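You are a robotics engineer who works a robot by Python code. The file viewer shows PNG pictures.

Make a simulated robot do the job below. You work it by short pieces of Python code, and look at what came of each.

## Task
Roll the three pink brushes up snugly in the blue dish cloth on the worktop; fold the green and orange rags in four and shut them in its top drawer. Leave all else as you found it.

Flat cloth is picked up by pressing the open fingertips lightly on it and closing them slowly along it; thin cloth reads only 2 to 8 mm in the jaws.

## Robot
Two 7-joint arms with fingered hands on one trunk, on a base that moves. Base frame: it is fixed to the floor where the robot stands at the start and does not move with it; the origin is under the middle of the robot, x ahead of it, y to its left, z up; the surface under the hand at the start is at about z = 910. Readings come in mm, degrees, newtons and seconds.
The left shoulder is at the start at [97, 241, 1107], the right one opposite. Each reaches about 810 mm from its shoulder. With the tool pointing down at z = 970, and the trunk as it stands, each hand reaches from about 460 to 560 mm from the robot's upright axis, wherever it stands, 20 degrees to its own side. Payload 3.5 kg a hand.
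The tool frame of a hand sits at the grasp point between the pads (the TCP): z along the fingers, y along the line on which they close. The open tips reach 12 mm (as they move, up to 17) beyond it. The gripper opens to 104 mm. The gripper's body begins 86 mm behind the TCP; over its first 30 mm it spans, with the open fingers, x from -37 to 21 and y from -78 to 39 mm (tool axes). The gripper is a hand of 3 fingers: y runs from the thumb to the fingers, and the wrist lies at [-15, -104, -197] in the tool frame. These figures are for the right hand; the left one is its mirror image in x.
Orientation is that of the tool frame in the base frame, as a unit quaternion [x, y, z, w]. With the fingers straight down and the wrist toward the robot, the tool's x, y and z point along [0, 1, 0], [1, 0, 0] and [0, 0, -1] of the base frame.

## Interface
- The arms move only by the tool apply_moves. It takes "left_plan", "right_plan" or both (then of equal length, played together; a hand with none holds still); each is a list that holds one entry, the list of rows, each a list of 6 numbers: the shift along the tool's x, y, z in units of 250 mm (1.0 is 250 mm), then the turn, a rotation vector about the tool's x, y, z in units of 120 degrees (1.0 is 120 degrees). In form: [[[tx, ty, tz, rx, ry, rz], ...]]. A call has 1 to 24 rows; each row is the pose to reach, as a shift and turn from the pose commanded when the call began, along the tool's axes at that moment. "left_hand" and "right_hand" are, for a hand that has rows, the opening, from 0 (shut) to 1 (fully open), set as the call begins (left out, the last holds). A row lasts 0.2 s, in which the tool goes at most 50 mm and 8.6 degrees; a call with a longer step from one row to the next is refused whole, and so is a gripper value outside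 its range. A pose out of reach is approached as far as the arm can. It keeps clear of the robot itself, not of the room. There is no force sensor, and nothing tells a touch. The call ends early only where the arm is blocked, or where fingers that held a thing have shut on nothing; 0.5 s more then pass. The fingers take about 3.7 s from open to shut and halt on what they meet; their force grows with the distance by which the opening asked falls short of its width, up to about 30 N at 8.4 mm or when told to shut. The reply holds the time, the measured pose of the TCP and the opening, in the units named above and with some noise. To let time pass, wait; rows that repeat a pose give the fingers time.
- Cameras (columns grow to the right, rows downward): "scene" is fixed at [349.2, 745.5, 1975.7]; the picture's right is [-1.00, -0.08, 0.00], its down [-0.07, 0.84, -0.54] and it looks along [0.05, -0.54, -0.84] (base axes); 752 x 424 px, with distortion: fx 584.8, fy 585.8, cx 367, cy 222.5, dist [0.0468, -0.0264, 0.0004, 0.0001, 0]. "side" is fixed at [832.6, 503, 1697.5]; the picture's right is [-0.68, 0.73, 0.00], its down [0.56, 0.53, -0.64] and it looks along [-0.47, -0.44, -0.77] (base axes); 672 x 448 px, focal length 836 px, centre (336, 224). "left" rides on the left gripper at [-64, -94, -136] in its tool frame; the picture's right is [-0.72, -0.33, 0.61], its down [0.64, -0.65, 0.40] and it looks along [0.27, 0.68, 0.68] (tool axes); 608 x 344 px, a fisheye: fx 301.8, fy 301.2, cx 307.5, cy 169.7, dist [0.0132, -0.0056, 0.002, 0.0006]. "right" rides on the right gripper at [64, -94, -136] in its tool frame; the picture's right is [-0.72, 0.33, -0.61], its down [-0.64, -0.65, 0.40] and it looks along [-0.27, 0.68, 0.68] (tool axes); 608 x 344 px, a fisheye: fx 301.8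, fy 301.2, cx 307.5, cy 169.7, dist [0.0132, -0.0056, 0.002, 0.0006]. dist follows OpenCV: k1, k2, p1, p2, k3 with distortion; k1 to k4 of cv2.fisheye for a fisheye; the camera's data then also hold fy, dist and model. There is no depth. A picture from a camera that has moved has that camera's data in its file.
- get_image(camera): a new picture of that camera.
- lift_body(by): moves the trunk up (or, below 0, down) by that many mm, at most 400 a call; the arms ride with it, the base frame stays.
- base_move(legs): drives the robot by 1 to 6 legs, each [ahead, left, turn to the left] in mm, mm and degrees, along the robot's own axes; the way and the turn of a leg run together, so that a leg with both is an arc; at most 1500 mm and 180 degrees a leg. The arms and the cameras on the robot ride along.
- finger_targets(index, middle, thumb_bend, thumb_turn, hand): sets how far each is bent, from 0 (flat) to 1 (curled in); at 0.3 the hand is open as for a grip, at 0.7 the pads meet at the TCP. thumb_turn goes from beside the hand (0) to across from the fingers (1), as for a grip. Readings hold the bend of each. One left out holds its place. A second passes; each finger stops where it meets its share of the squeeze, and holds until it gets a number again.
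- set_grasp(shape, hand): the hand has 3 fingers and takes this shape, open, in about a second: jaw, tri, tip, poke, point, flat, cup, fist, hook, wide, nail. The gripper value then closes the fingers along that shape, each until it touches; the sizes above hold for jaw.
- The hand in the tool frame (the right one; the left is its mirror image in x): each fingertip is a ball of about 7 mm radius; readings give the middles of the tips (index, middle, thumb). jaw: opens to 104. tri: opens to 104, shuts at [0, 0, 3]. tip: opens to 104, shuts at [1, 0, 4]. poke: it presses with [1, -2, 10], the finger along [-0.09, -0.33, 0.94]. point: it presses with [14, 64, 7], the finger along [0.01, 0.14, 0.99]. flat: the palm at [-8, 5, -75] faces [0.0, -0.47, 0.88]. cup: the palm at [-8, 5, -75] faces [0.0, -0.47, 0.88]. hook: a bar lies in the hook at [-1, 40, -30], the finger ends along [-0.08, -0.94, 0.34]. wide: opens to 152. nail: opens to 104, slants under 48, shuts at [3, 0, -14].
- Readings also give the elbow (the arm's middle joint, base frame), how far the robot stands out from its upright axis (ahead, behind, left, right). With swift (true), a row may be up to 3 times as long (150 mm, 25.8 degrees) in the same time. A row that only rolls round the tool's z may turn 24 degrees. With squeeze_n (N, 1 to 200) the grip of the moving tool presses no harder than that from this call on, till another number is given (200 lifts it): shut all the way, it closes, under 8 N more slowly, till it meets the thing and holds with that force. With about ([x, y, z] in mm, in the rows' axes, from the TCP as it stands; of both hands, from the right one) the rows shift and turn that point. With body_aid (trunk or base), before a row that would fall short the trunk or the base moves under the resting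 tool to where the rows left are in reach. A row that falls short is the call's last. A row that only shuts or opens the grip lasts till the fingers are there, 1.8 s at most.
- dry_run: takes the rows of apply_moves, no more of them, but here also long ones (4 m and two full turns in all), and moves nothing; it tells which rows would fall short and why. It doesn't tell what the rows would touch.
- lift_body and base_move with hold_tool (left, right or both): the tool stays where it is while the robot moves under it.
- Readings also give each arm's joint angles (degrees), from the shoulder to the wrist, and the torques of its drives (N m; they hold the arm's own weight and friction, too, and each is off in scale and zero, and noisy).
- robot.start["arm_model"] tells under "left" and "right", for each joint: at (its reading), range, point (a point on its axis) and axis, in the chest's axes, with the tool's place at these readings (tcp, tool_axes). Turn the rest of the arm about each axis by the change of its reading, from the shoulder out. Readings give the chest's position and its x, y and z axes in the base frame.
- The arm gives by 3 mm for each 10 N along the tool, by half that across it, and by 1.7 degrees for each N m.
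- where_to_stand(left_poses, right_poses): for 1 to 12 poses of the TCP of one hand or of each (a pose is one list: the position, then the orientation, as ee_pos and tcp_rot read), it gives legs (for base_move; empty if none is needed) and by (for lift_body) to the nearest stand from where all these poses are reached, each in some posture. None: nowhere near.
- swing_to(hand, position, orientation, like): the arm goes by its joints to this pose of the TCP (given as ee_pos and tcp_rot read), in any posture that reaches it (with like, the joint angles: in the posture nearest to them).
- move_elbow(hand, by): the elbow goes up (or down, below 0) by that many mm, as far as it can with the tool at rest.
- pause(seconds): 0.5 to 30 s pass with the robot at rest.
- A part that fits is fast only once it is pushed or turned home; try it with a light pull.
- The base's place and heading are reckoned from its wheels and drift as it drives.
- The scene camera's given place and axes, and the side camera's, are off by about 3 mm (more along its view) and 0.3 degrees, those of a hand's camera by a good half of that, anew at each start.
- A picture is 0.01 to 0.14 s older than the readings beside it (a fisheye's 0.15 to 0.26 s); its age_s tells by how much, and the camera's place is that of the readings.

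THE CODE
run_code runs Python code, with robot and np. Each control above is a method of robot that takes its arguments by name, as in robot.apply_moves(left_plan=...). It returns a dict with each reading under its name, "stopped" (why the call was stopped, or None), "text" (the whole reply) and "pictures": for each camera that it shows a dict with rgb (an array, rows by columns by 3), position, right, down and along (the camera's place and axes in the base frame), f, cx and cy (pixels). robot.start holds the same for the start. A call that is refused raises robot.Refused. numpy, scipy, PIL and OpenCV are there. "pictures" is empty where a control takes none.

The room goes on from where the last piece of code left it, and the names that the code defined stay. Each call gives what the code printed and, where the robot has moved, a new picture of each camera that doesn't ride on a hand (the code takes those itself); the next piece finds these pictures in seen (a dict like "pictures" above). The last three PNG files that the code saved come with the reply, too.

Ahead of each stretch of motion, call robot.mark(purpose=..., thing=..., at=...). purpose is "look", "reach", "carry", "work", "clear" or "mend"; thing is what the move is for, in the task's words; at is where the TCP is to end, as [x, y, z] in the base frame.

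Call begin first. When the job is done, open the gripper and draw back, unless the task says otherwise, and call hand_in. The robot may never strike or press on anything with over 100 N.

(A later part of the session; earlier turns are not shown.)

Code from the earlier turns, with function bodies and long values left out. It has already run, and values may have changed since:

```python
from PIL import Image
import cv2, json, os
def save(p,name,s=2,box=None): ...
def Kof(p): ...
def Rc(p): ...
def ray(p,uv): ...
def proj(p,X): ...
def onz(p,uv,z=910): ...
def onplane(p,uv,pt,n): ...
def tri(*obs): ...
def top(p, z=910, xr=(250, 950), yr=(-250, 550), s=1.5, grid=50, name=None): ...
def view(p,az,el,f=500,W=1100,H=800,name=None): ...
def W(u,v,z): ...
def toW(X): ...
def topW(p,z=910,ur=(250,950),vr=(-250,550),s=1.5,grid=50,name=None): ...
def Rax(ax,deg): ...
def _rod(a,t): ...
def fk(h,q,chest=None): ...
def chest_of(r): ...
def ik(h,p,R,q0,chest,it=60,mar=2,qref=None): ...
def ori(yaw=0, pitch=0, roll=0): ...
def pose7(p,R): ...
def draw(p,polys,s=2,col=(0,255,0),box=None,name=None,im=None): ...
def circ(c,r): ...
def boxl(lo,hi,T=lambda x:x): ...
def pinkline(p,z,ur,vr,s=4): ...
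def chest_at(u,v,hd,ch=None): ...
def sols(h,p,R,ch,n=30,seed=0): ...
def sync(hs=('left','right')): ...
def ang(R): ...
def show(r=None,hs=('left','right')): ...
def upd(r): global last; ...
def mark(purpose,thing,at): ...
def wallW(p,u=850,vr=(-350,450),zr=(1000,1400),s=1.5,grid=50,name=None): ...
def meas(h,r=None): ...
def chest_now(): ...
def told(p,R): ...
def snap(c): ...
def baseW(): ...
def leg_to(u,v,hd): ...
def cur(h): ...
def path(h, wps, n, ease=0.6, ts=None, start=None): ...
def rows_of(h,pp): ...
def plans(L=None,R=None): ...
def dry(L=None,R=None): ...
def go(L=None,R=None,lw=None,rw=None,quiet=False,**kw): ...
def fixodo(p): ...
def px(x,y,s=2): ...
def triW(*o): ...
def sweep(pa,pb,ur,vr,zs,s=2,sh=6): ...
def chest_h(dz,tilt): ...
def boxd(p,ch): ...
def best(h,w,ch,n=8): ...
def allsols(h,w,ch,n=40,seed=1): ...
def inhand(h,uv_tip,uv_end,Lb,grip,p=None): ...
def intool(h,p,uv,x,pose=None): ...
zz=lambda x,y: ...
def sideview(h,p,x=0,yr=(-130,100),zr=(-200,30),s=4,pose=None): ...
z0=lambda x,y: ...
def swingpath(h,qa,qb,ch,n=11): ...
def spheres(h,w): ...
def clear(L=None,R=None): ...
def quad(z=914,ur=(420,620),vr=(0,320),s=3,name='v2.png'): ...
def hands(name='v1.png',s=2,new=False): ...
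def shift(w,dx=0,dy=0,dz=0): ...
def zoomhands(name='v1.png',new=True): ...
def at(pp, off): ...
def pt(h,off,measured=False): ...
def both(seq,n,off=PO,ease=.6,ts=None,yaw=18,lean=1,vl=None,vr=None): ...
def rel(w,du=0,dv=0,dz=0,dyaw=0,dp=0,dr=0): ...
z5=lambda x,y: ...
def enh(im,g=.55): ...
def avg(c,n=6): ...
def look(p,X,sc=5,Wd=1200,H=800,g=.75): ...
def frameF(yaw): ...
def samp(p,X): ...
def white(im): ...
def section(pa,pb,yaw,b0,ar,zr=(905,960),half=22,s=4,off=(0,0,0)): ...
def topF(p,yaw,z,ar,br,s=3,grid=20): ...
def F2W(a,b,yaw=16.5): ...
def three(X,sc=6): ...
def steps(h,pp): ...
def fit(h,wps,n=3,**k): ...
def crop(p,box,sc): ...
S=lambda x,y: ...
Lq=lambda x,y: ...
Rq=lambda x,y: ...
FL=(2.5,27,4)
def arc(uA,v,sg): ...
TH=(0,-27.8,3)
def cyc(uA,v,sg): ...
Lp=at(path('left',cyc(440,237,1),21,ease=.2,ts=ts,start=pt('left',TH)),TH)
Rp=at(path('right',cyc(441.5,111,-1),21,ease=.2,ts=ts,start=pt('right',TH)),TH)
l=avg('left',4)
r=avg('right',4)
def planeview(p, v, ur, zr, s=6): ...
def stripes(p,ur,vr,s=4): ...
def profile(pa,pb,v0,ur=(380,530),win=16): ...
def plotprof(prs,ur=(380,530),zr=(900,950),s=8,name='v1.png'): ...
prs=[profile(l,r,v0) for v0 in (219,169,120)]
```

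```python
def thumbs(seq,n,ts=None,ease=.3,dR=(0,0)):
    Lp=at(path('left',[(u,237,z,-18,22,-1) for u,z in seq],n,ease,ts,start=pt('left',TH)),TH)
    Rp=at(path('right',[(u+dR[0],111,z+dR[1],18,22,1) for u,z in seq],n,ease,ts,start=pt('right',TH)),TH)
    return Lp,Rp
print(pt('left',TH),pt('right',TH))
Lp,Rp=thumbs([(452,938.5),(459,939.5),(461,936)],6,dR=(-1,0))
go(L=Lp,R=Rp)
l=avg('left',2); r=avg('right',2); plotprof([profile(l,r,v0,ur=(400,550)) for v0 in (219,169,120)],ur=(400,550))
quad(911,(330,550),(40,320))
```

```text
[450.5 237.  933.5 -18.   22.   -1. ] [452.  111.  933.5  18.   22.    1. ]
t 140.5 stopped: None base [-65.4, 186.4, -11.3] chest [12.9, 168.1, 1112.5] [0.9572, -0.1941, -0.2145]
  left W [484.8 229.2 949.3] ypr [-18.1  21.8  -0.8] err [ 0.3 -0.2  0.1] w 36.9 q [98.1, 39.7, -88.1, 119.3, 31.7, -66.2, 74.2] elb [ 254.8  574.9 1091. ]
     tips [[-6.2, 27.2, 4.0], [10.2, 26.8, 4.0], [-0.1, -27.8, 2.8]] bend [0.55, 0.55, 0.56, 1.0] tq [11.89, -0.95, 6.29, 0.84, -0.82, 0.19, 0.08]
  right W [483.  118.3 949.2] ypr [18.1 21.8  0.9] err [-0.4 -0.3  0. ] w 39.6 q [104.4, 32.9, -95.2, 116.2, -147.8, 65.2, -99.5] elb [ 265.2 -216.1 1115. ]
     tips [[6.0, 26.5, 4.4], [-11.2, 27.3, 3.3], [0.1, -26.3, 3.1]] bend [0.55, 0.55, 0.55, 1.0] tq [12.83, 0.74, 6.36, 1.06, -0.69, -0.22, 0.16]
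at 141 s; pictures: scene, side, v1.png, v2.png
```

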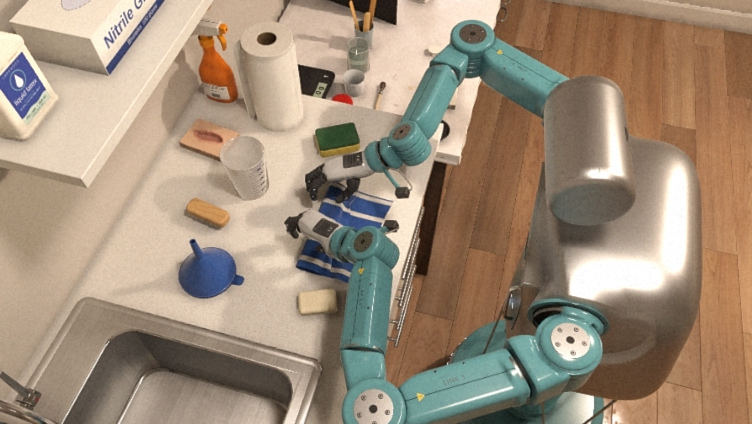

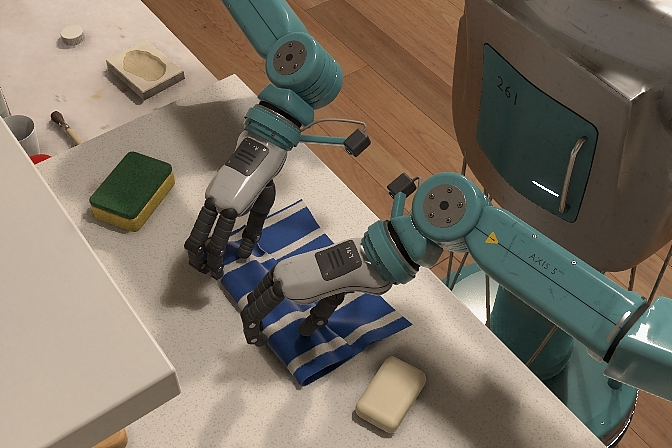

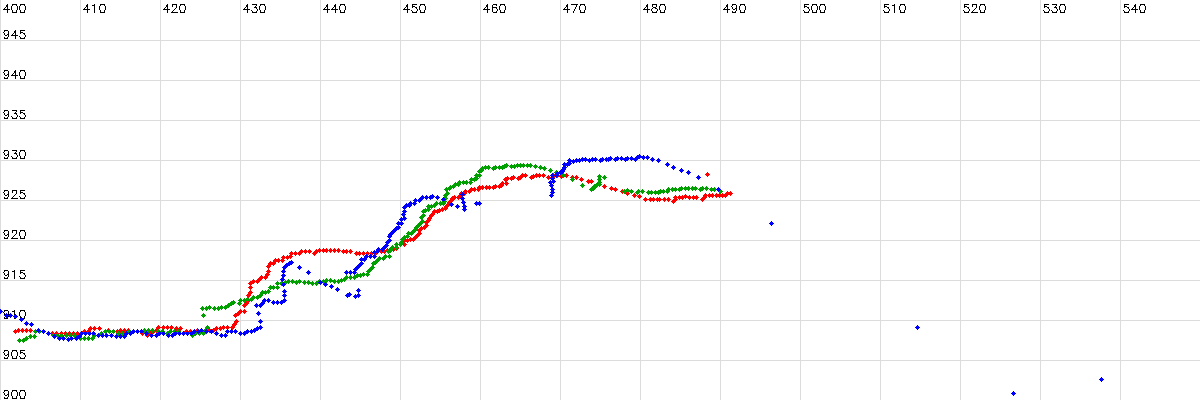

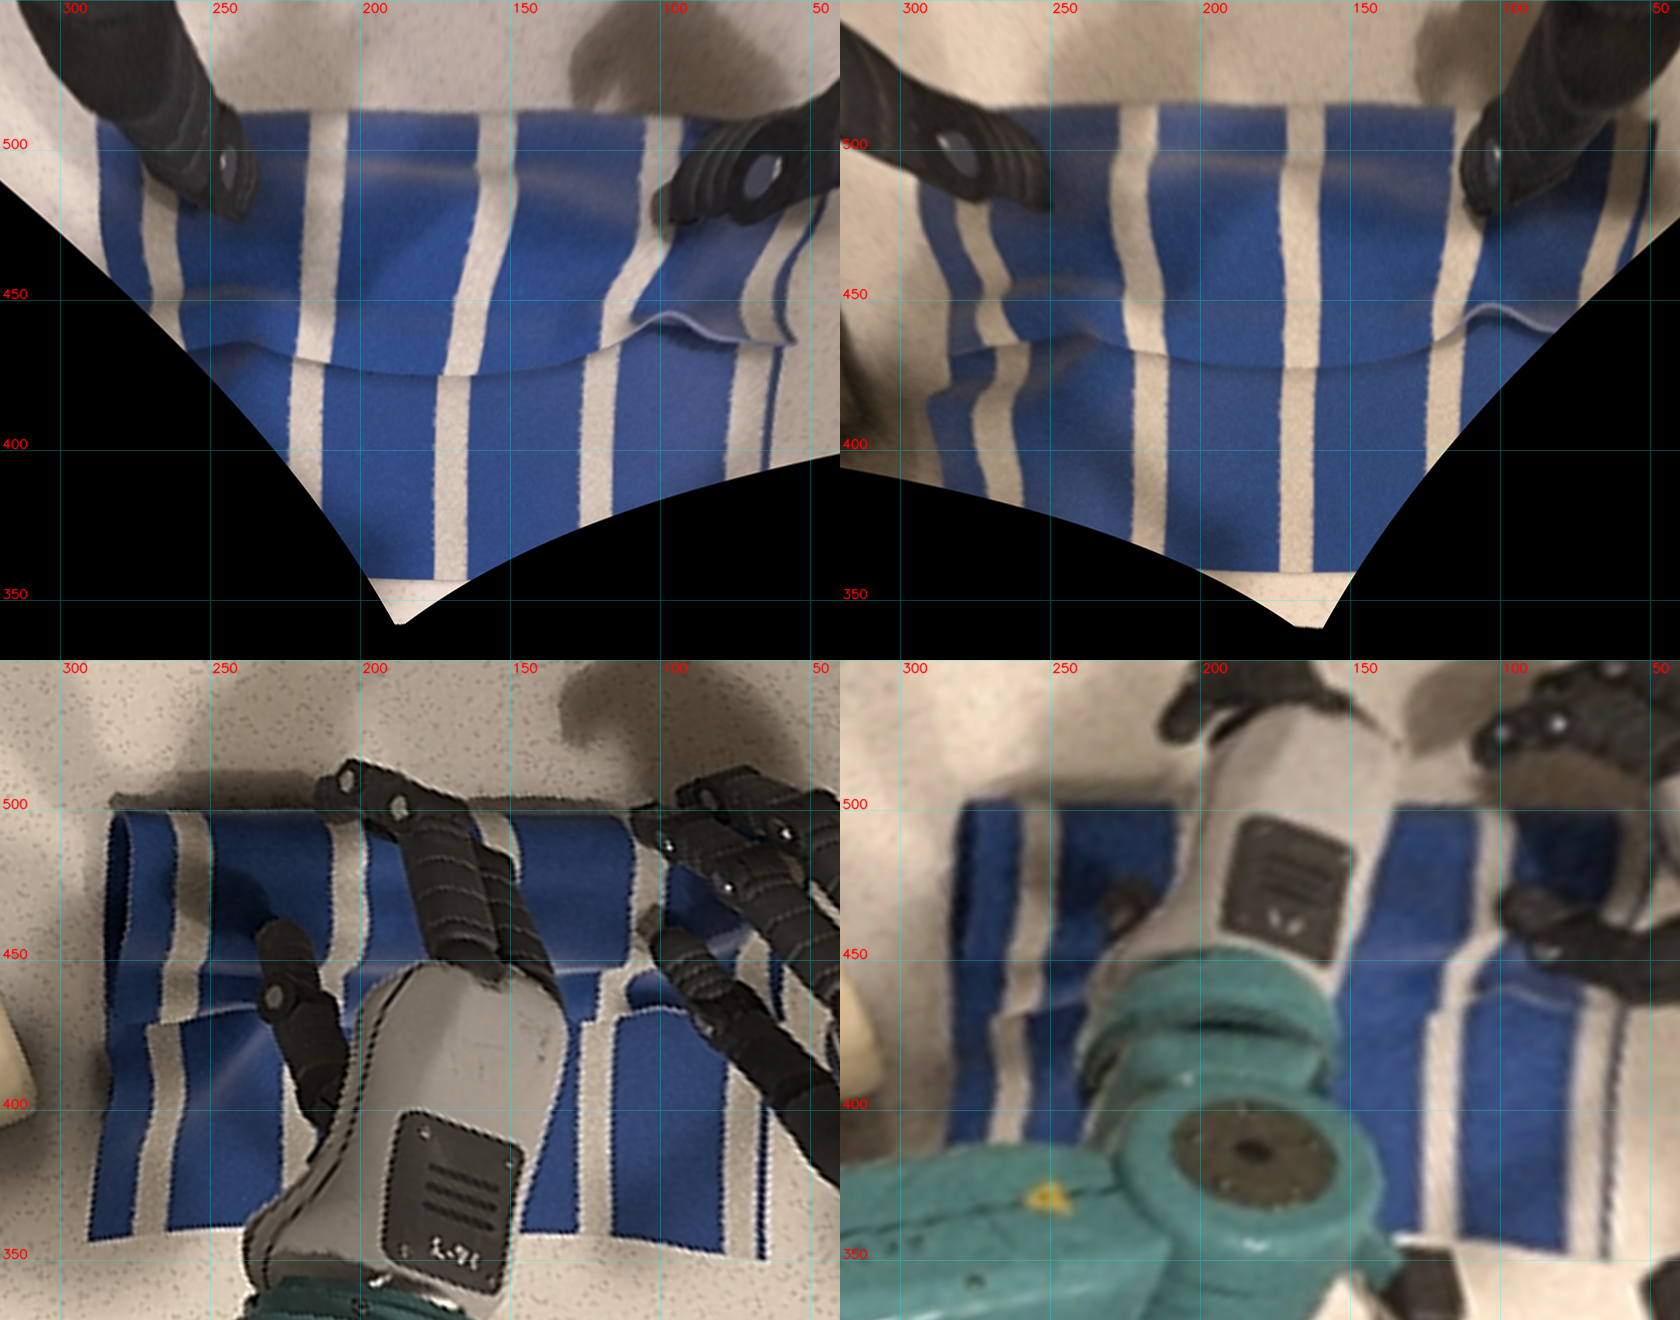

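```python
Lp,Rp=thumbs([(461,933.3)],2,dR=(-1,0))
go(L=Lp,R=Rp)
l=avg('left',2); r=avg('right',2); plotprof([profile(l,r,v0,ur=(400,550)) for v0 in (219,169,120)],ur=(400,550))
hands('v2.png')
```

```text
t 141.5 stopped: None base [-65.4, 186.4, -11.3] chest [12.6, 168.2, 1112.6] [0.9573, -0.1941, -0.2141]
  left W [484.4 229.5 947.3] ypr [-18.1  21.8  -0.8] err [-0.1  0.1  0.8] w 36.6 q [97.8, 39.8, -88.1, 119.3, 31.3, -66.1, 74.3] elb [ 254.6  575.9 1089. ]
     tips [[-6.2, 27.2, 4.0], [10.2, 26.8, 4.0], [-0.1, -26.6, 3.0]] bend [0.55, 0.55, 0.56, 1.0] tq [11.05, -1.4, 5.55, 0.8, -0.45, 0.12, 0.0]
  right W [482.6 118.2 947.3] ypr [18.1 21.7  0.8] err [-0.8 -0.3  0.8] w 39.6 q [104.2, 32.9, -95.3, 116.2, -148.1, 65.1, -99.3] elb [ 265.2 -216.1 1114.1]
     tips [[6.0, 26.5, 4.4], [-11.2, 27.3, 3.3], [0.1, -26.3, 3.1]] bend [0.55, 0.55, 0.55, 1.0] tq [12.71, -0.32, 5.82, 0.75, -0.47, -0.13, 0.09]
at 142 s; pictures: scene, side, v1.png, v2.png
```

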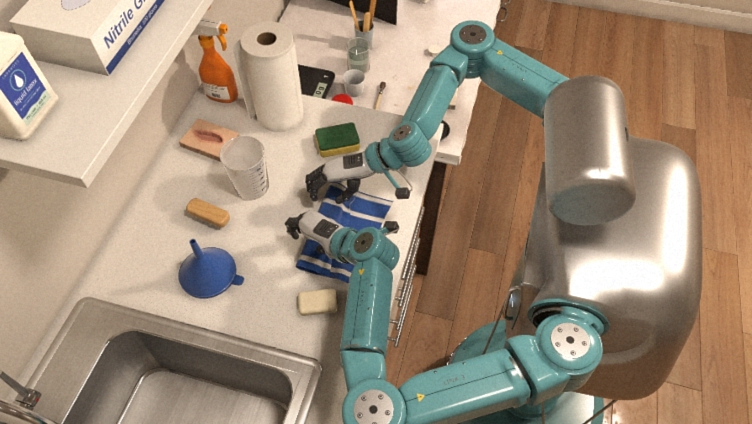

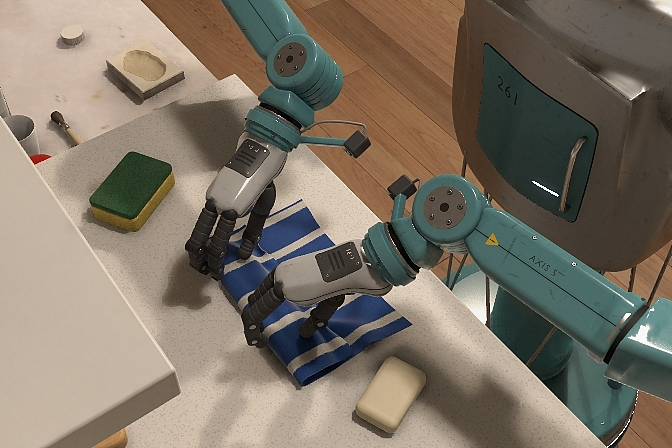

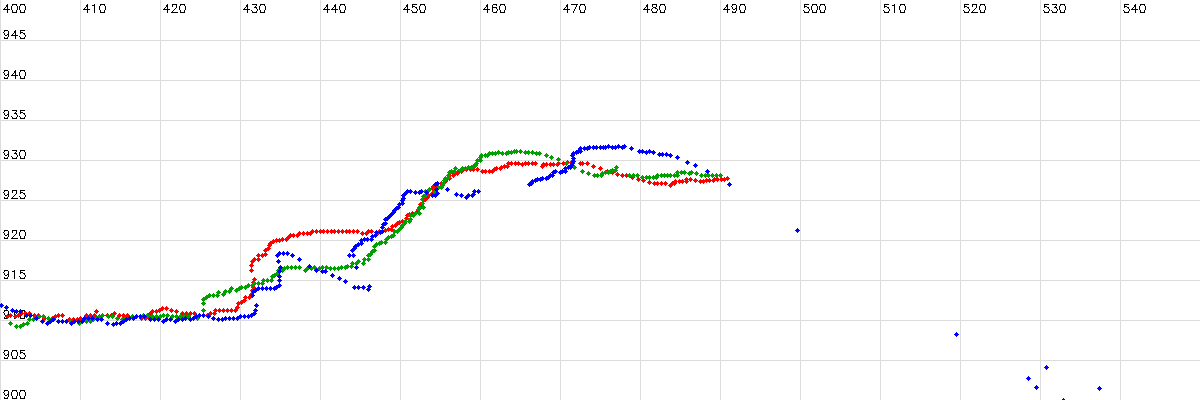

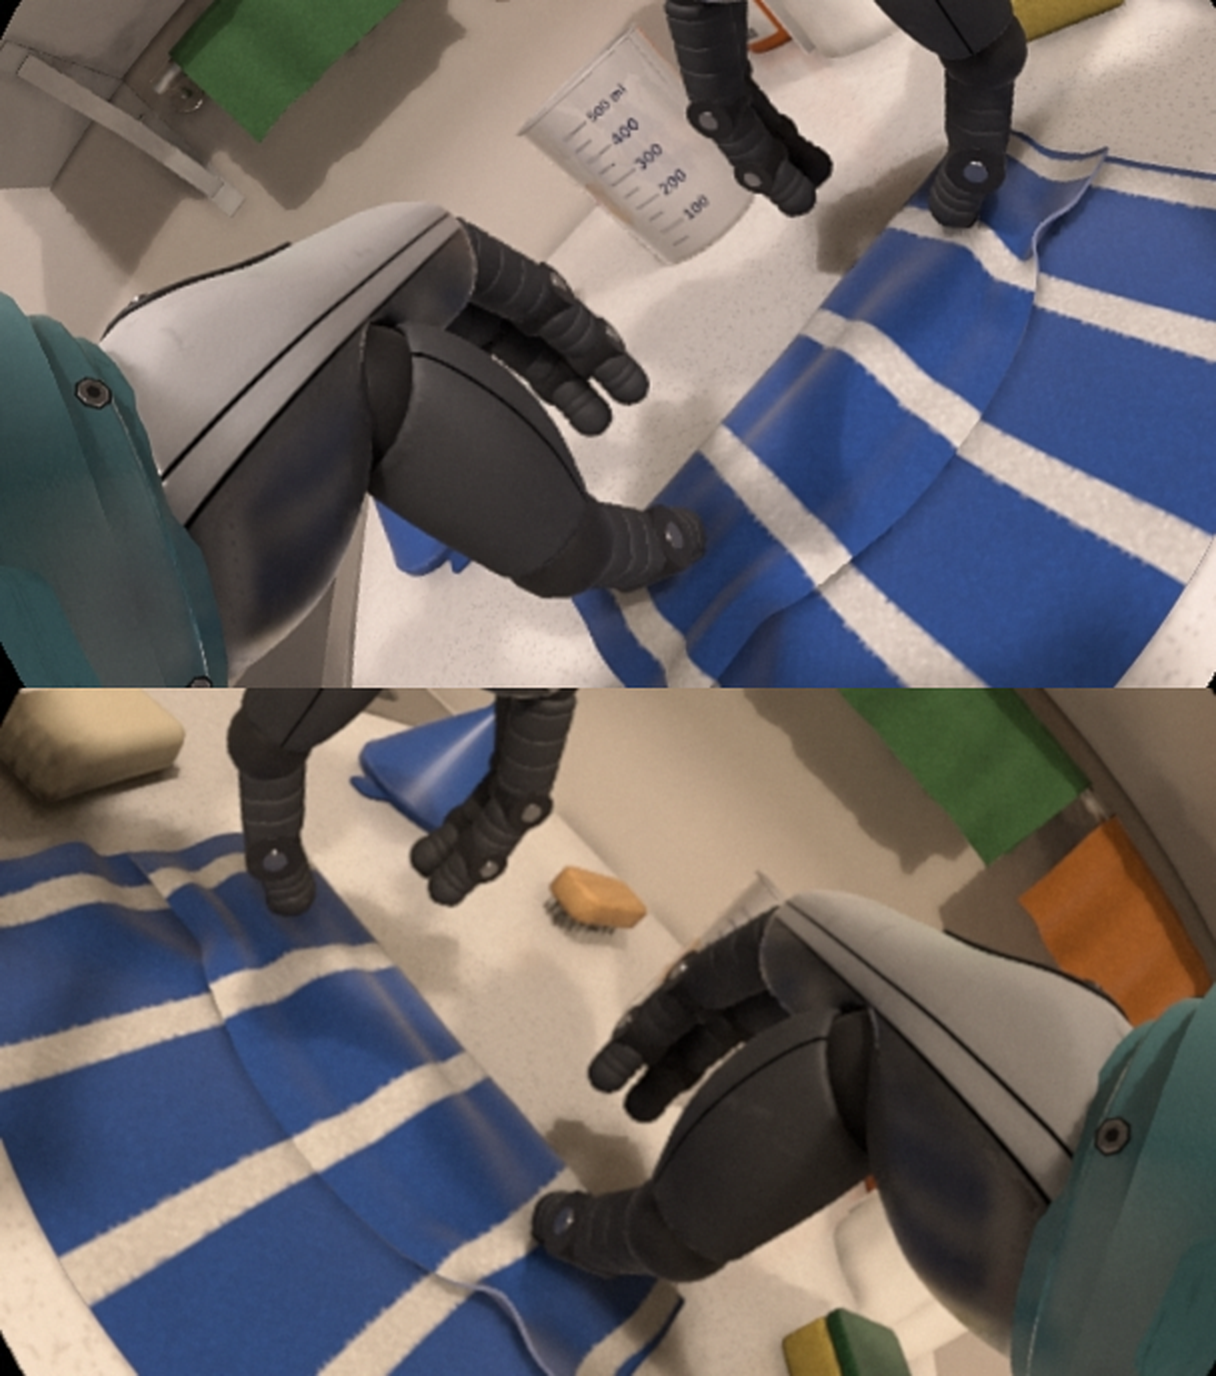

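```python
Lp,Rp=thumbs([(468,932.9),(476,932.0),(483,932.8),(491,933.4)],9,dR=(-1,0),ease=.2)
go(L=Lp,R=Rp)
l=avg('left',2); r=avg('right',2); plotprof([profile(l,r,v0,ur=(420,570)) for v0 in (219,169,120)],ur=(420,570))
quad(911,(330,550),(40,320))
```

```text
t 143.8 stopped: None base [-65.4, 186.4, -11.3] chest [12.6, 168.2, 1112.6] [0.9573, -0.1941, -0.2142]
  left W [514.6 229.3 946.9] ypr [-18.1  21.8  -0.8] err [ 0.1 -0.2  0.3] w 38.7 q [97.6, 37.8, -87.6, 112.1, 32.9, -61.9, 70.7] elb [ 260.4  566.8 1088. ]
     tips [[-6.2, 27.2, 4.0], [10.2, 26.8, 4.0], [-0.2, -27.2, 3.0]] bend [0.55, 0.55, 0.55, 1.0] tq [12.69, -0.82, 6.43, 0.86, -0.59, 0.14, 0.03]
  right W [512.8 118.5 947.3] ypr [18.1 22.1  0.9] err [-0.6 -0.1  0.7] w 38.1 q [104.0, 31.3, -95.3, 109.1, -147.0, 60.5, -102.4] elb [ 268.8 -208.3 1113. ]
     tips [[6.0, 26.5, 4.4], [-11.2, 27.3, 3.3], [0.1, -26.3, 3.1]] bend [0.55, 0.55, 0.56, 1.0] tq [13.51, 0.87, 6.29, 0.6, -0.59, -0.23, 0.09]
at 144 s; pictures: scene, side, v1.png, v2.png
```

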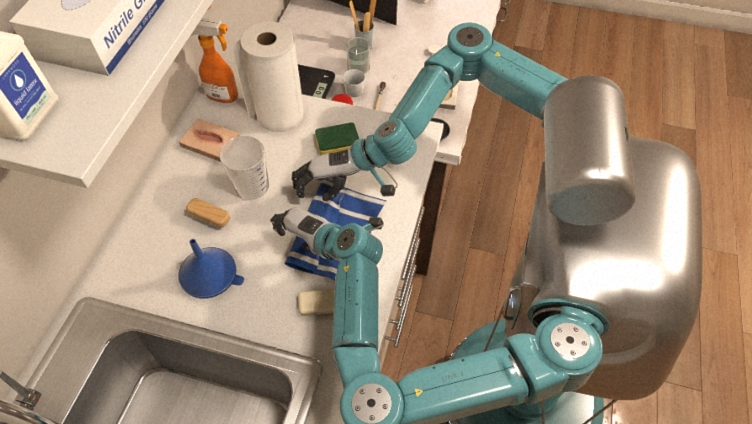

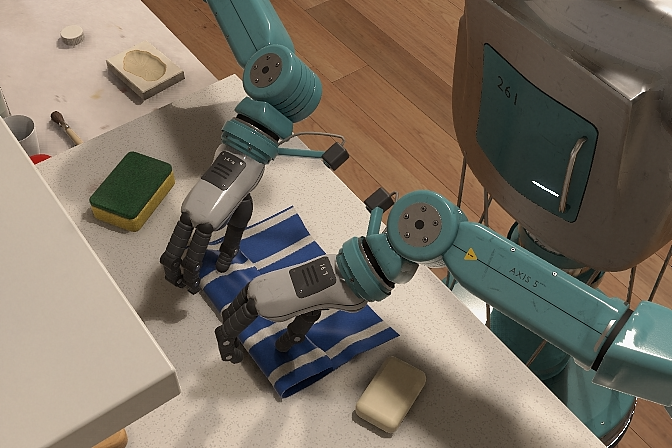

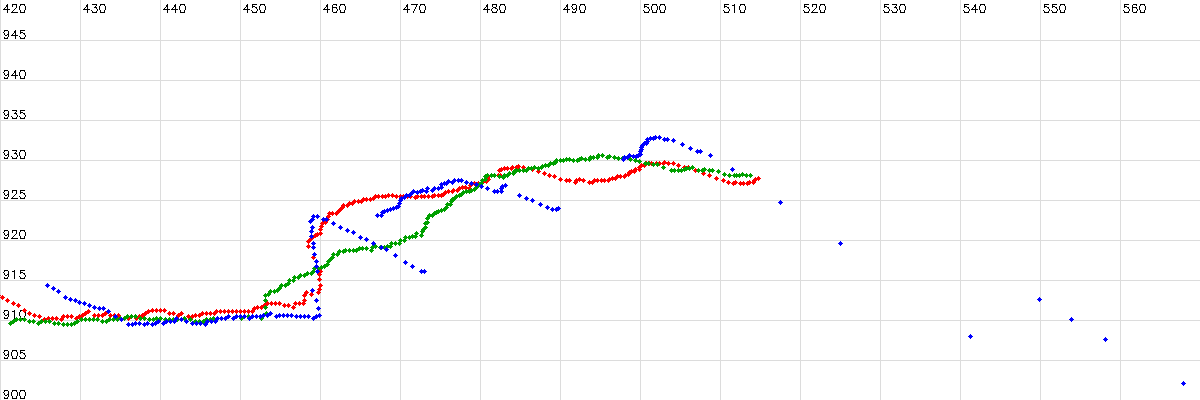

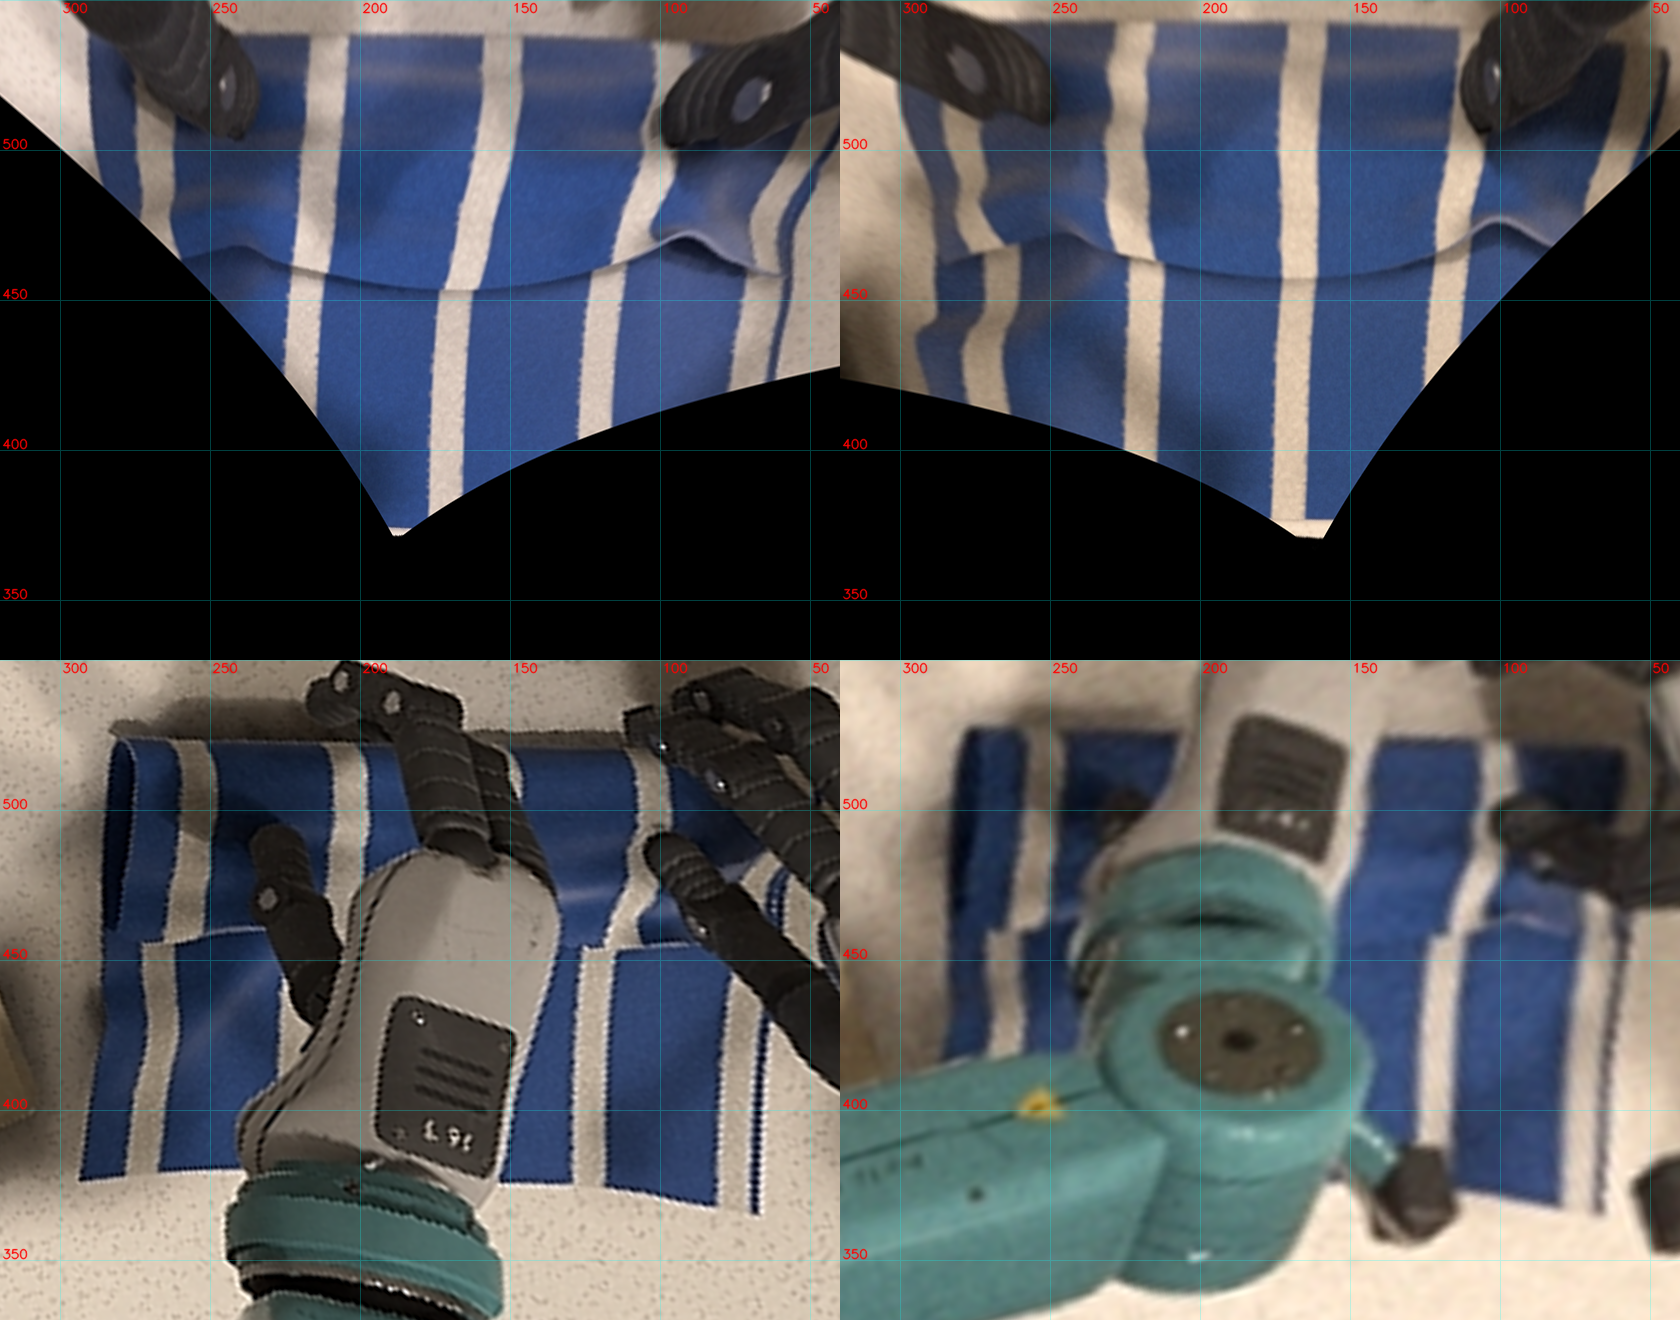

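```python
Lp,Rp=thumbs([(489.5,938.5),(482,939),(480,932.4),(488.5,932.8),(495,932.5),(501,931.6)],14,dR=(-2.5,0),ease=.2,ts=[1.5,3.2,5.5,8.5,11,13.5])
go(L=Lp,R=Rp)
l=avg('left',2); r=avg('right',2); plotprof([profile(l,r,v0,ur=(420,570)) for v0 in (219,169,120)],ur=(420,570))
quad(911,(350,570),(40,320))
```

```text
t 147.1 stopped: None base [-65.4, 186.4, -11.3] chest [12.4, 168.2, 1113.0] [0.9574, -0.1942, -0.2137]
  left W [523.5 229.3 945.4] ypr [-18.2  21.8  -0.8] err [-0.9 -0.2  0.6] w 38.1 q [97.8, 37.2, -88.0, 109.7, 33.2, -60.3, 70.0] elb [ 261.9  564.1 1089. ]
     tips [[-6.2, 27.2, 4.0], [10.2, 26.8, 4.0], [-0.2, -27.2, 3.0]] bend [0.55, 0.55, 0.56, 1.0] tq [12.48, -0.75, 6.06, 0.59, -0.73, 0.13, 0.06]
  right W [521.1 118.5 945.2] ypr [18.1 22.   0.9] err [-0.9 -0.   0.4] w 38.7 q [103.5, 30.8, -95.3, 107.0, -146.9, 59.1, -103.3] elb [ 269.4 -206.2 1112. ]
     tips [[6.0, 26.5, 4.4], [-11.2, 27.3, 3.3], [0.7, -27.7, 2.5]] bend [0.55, 0.55, 0.56, 1.0] tq [13.25, 0.01, 6.46, 0.36, -0.5, -0.24, 0.04]
at 147 s; pictures: scene, side, v1.png, v2.png
```

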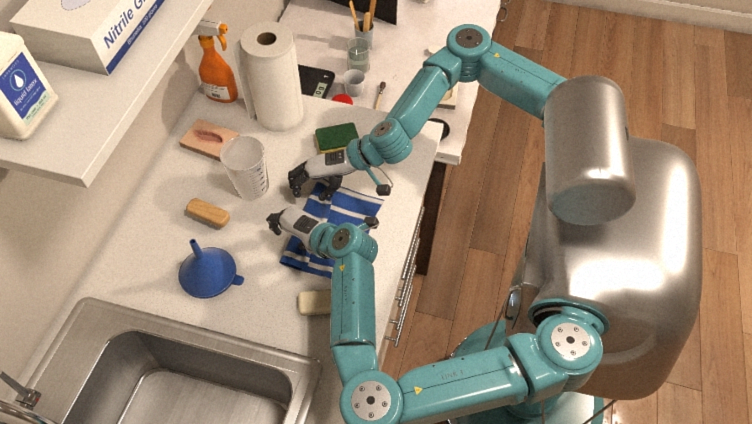

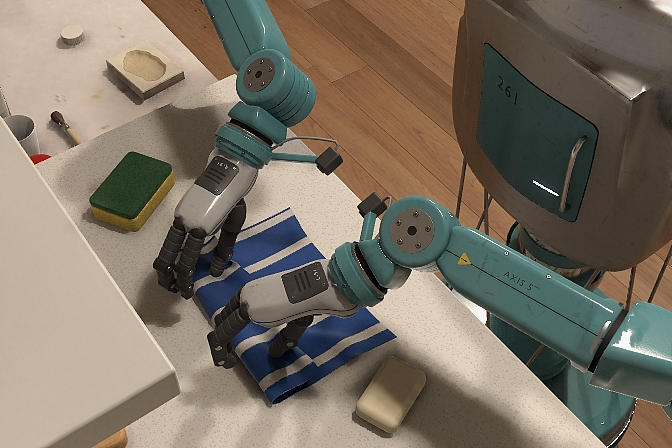

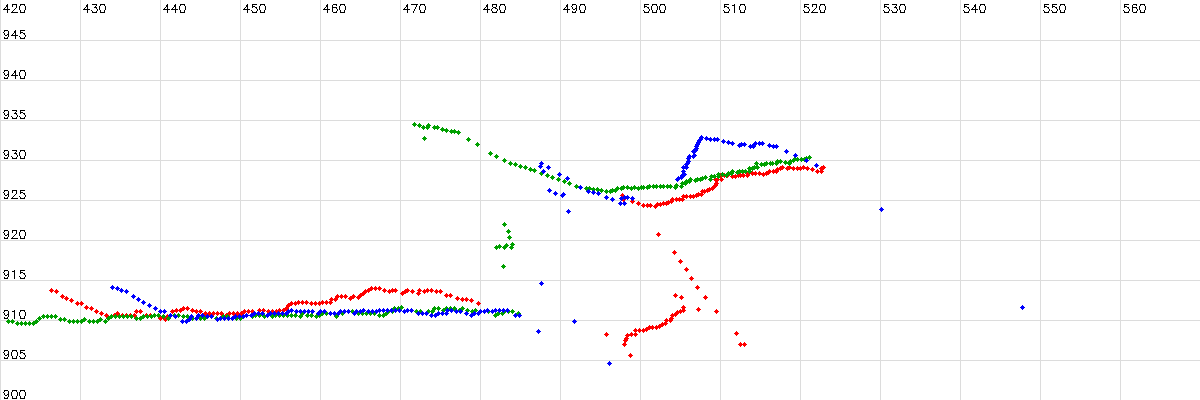

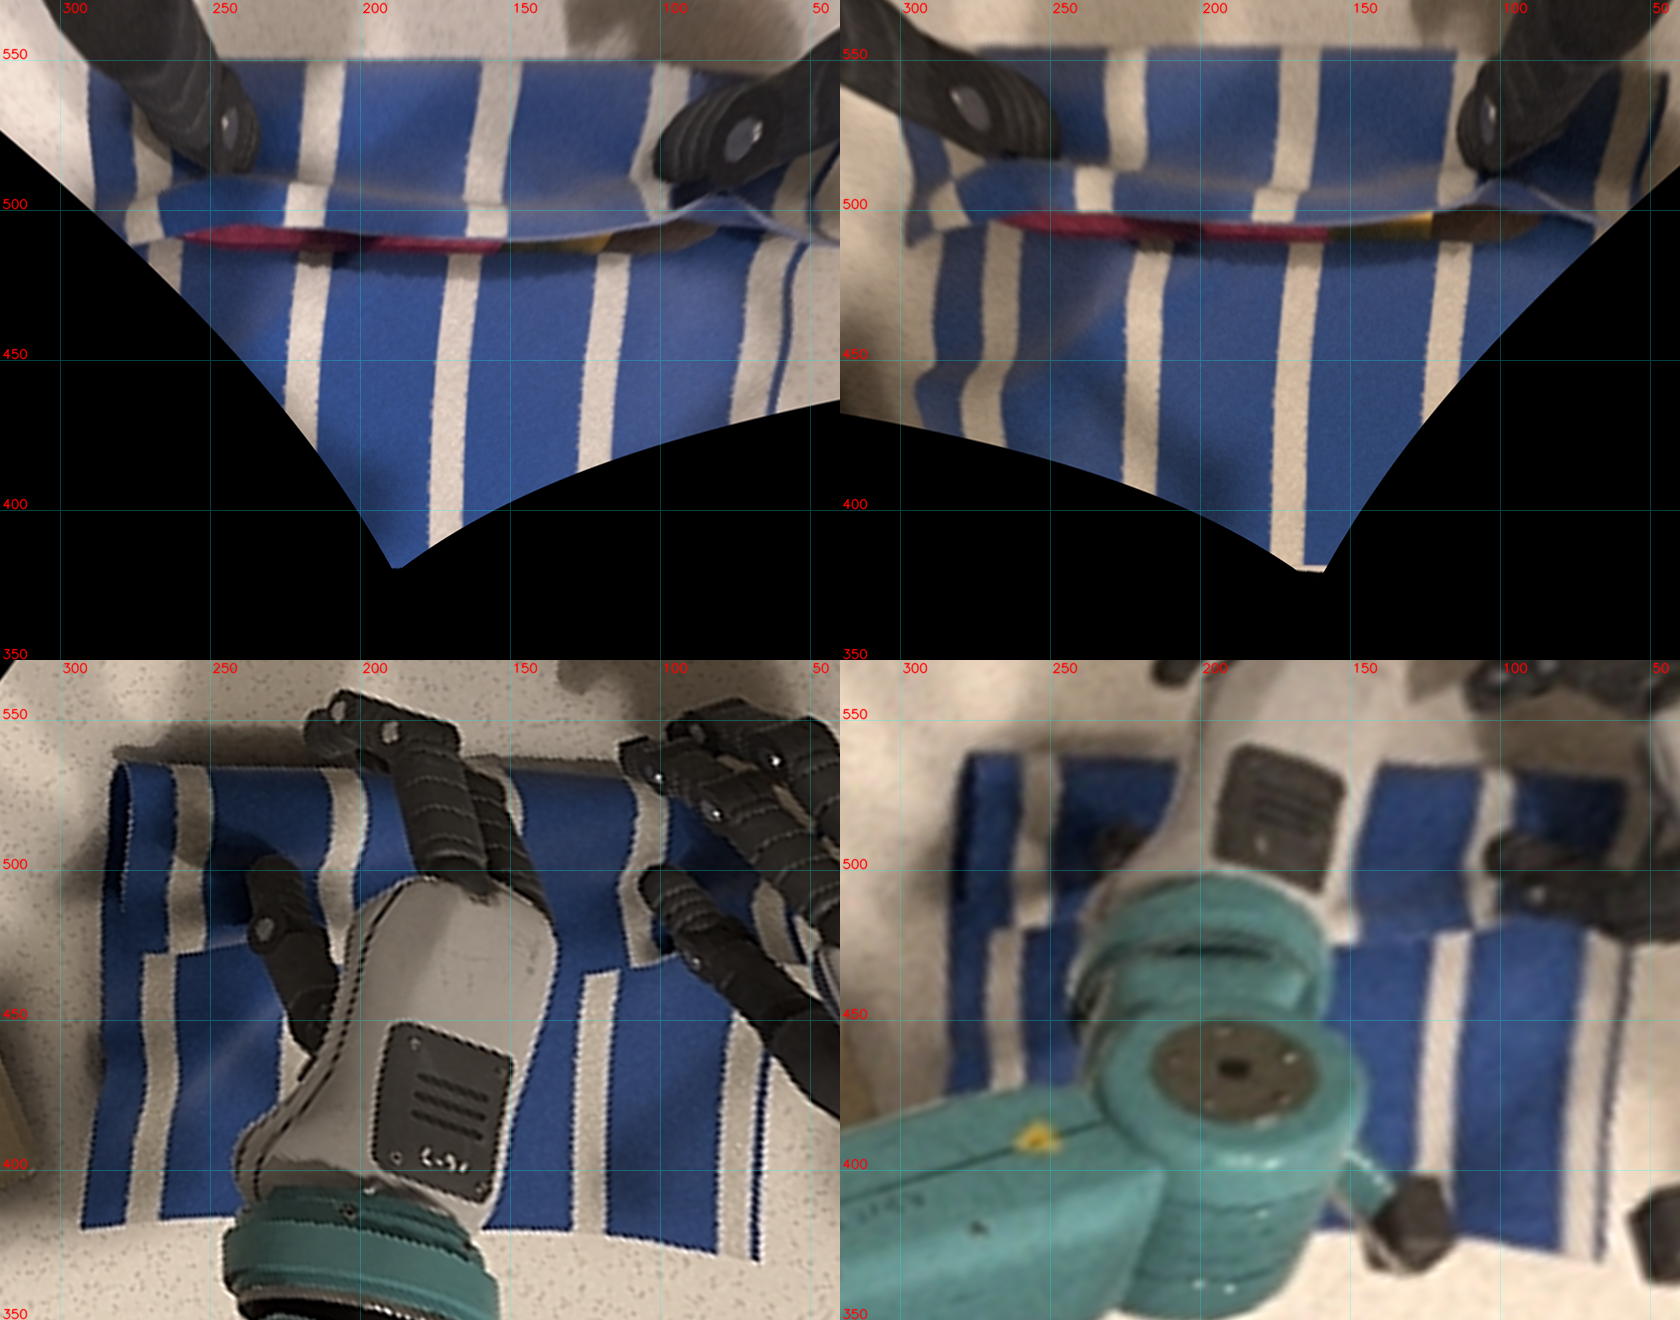

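```python
nL=np.array([381.5+15.5,236,920.3,-18,3,-1]); nR=np.array([374.5+15.5,110,920.3,18,3,1])
seq=[(499,938.5),(484,941.5),(477.5,932),(475.3,921.8),(468,922.5)]
ts=[1.5,4,6.5,9.5,11,14,19]
wl=[(u,237,z,-18,22,-1) for u,z in seq]+[(445,239,931,-18,16,-1),shift(rel(nL,dz=13),*TH)]
wr=[(u-1.5,111,z,18,22,1) for u,z in seq]+[(441,108,931,18,16,1),shift(rel(nR,dz=13),*TH)]
Lp=at(path('left',wl,20,.2,ts,start=pt('left',TH)),TH); Rp=at(path('right',wr,20,.2,ts,start=pt('right',TH)),TH)
print(steps('left',Lp),steps('right',Rp)); clear(Lp,Rp)
print(np.round([np.r_[shift(w,*TH)[[0,2]],shift(w,*FL)[[0,2]]] for w in Lp],1).tolist())
mark('work','blue dish cloth',W(394,173,933))
go(L=Lp,R=Rp)
l=avg('left',2); r=avg('right',2); plotprof([profile(l,r,v0,ur=(420,570)) for v0 in (219,169,120)],ur=(420,570))
quad(911,(350,570),(40,320))
```

```text
(np.float64(14.631916592159747), np.float64(2.6640417633855966)) (np.float64(14.996922161144502), np.float64(2.664041763385598))
clear {'hands': (32, 19, (0, 0))}
[[500.3, 935.9, 549.8, 955.5], [498.7, 938.7, 548.2, 958.3], [493.9, 940.3, 543.4, 959.8], [487.2, 941.3, 536.7, 960.8], [482.7, 941.1, 532.2, 960.7], [479.7, 937.4, 529.2, 957.0], [477.7, 932.5, 527.1, 952.1], [476.8, 928.2, 526.2, 947.8], [476.3, 923.8, 525.7, 943.4], [475.3, 921.8, 524.8, 941.4], [470.7, 922.2, 520.1, 941.8], [464.3, 923.7, 513.9, 942.9], [456.9, 927.6, 507.2, 944.9], [448.3, 930.7, 499.2, 945.6], [438.2, 931.0, 489.7, 943.7], [426.5, 930.9, 478.4, 941.5], [413.6, 930.7, 465.9, 939.1], [399.8, 930.3, 452.3, 936.5], [385.4, 929.7, 438.1, 933.7], [370.7, 928.8, 423.6, 930.7]]
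t 151.6 stopped: None base [-65.4, 186.4, -11.3] chest [13.1, 168.0, 1111.7] [0.9571, -0.1941, -0.2153]
  left W [397.2 235.8 934. ] ypr [-17.9   3.3  -1. ] err [ 0.2 -0.2  0.7] w 37.5 q [103.2, 39.1, -87.1, 126.5, 54.5, -78.5, 73.7] elb [ 257.3  572.4 1112. ]
     tips [[-6.2, 27.2, 4.0], [10.2, 26.8, 4.0], [0.3, -26.6, 3.2]] bend [0.55, 0.55, 0.56, 1.0] tq [11.33, -1.14, 5.85, 0.07, -0.51, 0.13, 0.03]
  right W [389.8 109.3 933.7] ypr [18.   3.3  0.8] err [-0.2 -0.7  0.4] w 38.4 q [109.4, 32.7, -93.7, 124.6, -124.5, 75.9, -100.5] elb [ 264.  -215.3 1138. ]
     tips [[6.0, 26.5, 4.4], [-11.2, 27.3, 3.3], [0.7, -27.7, 2.5]] bend [0.55, 0.55, 0.56, 1.0] tq [12.71, 0.53, 5.96, 0.21, -0.41, -0.16, 0.05]
at 152 s; pictures: scene, side, v1.png, v2.png
```

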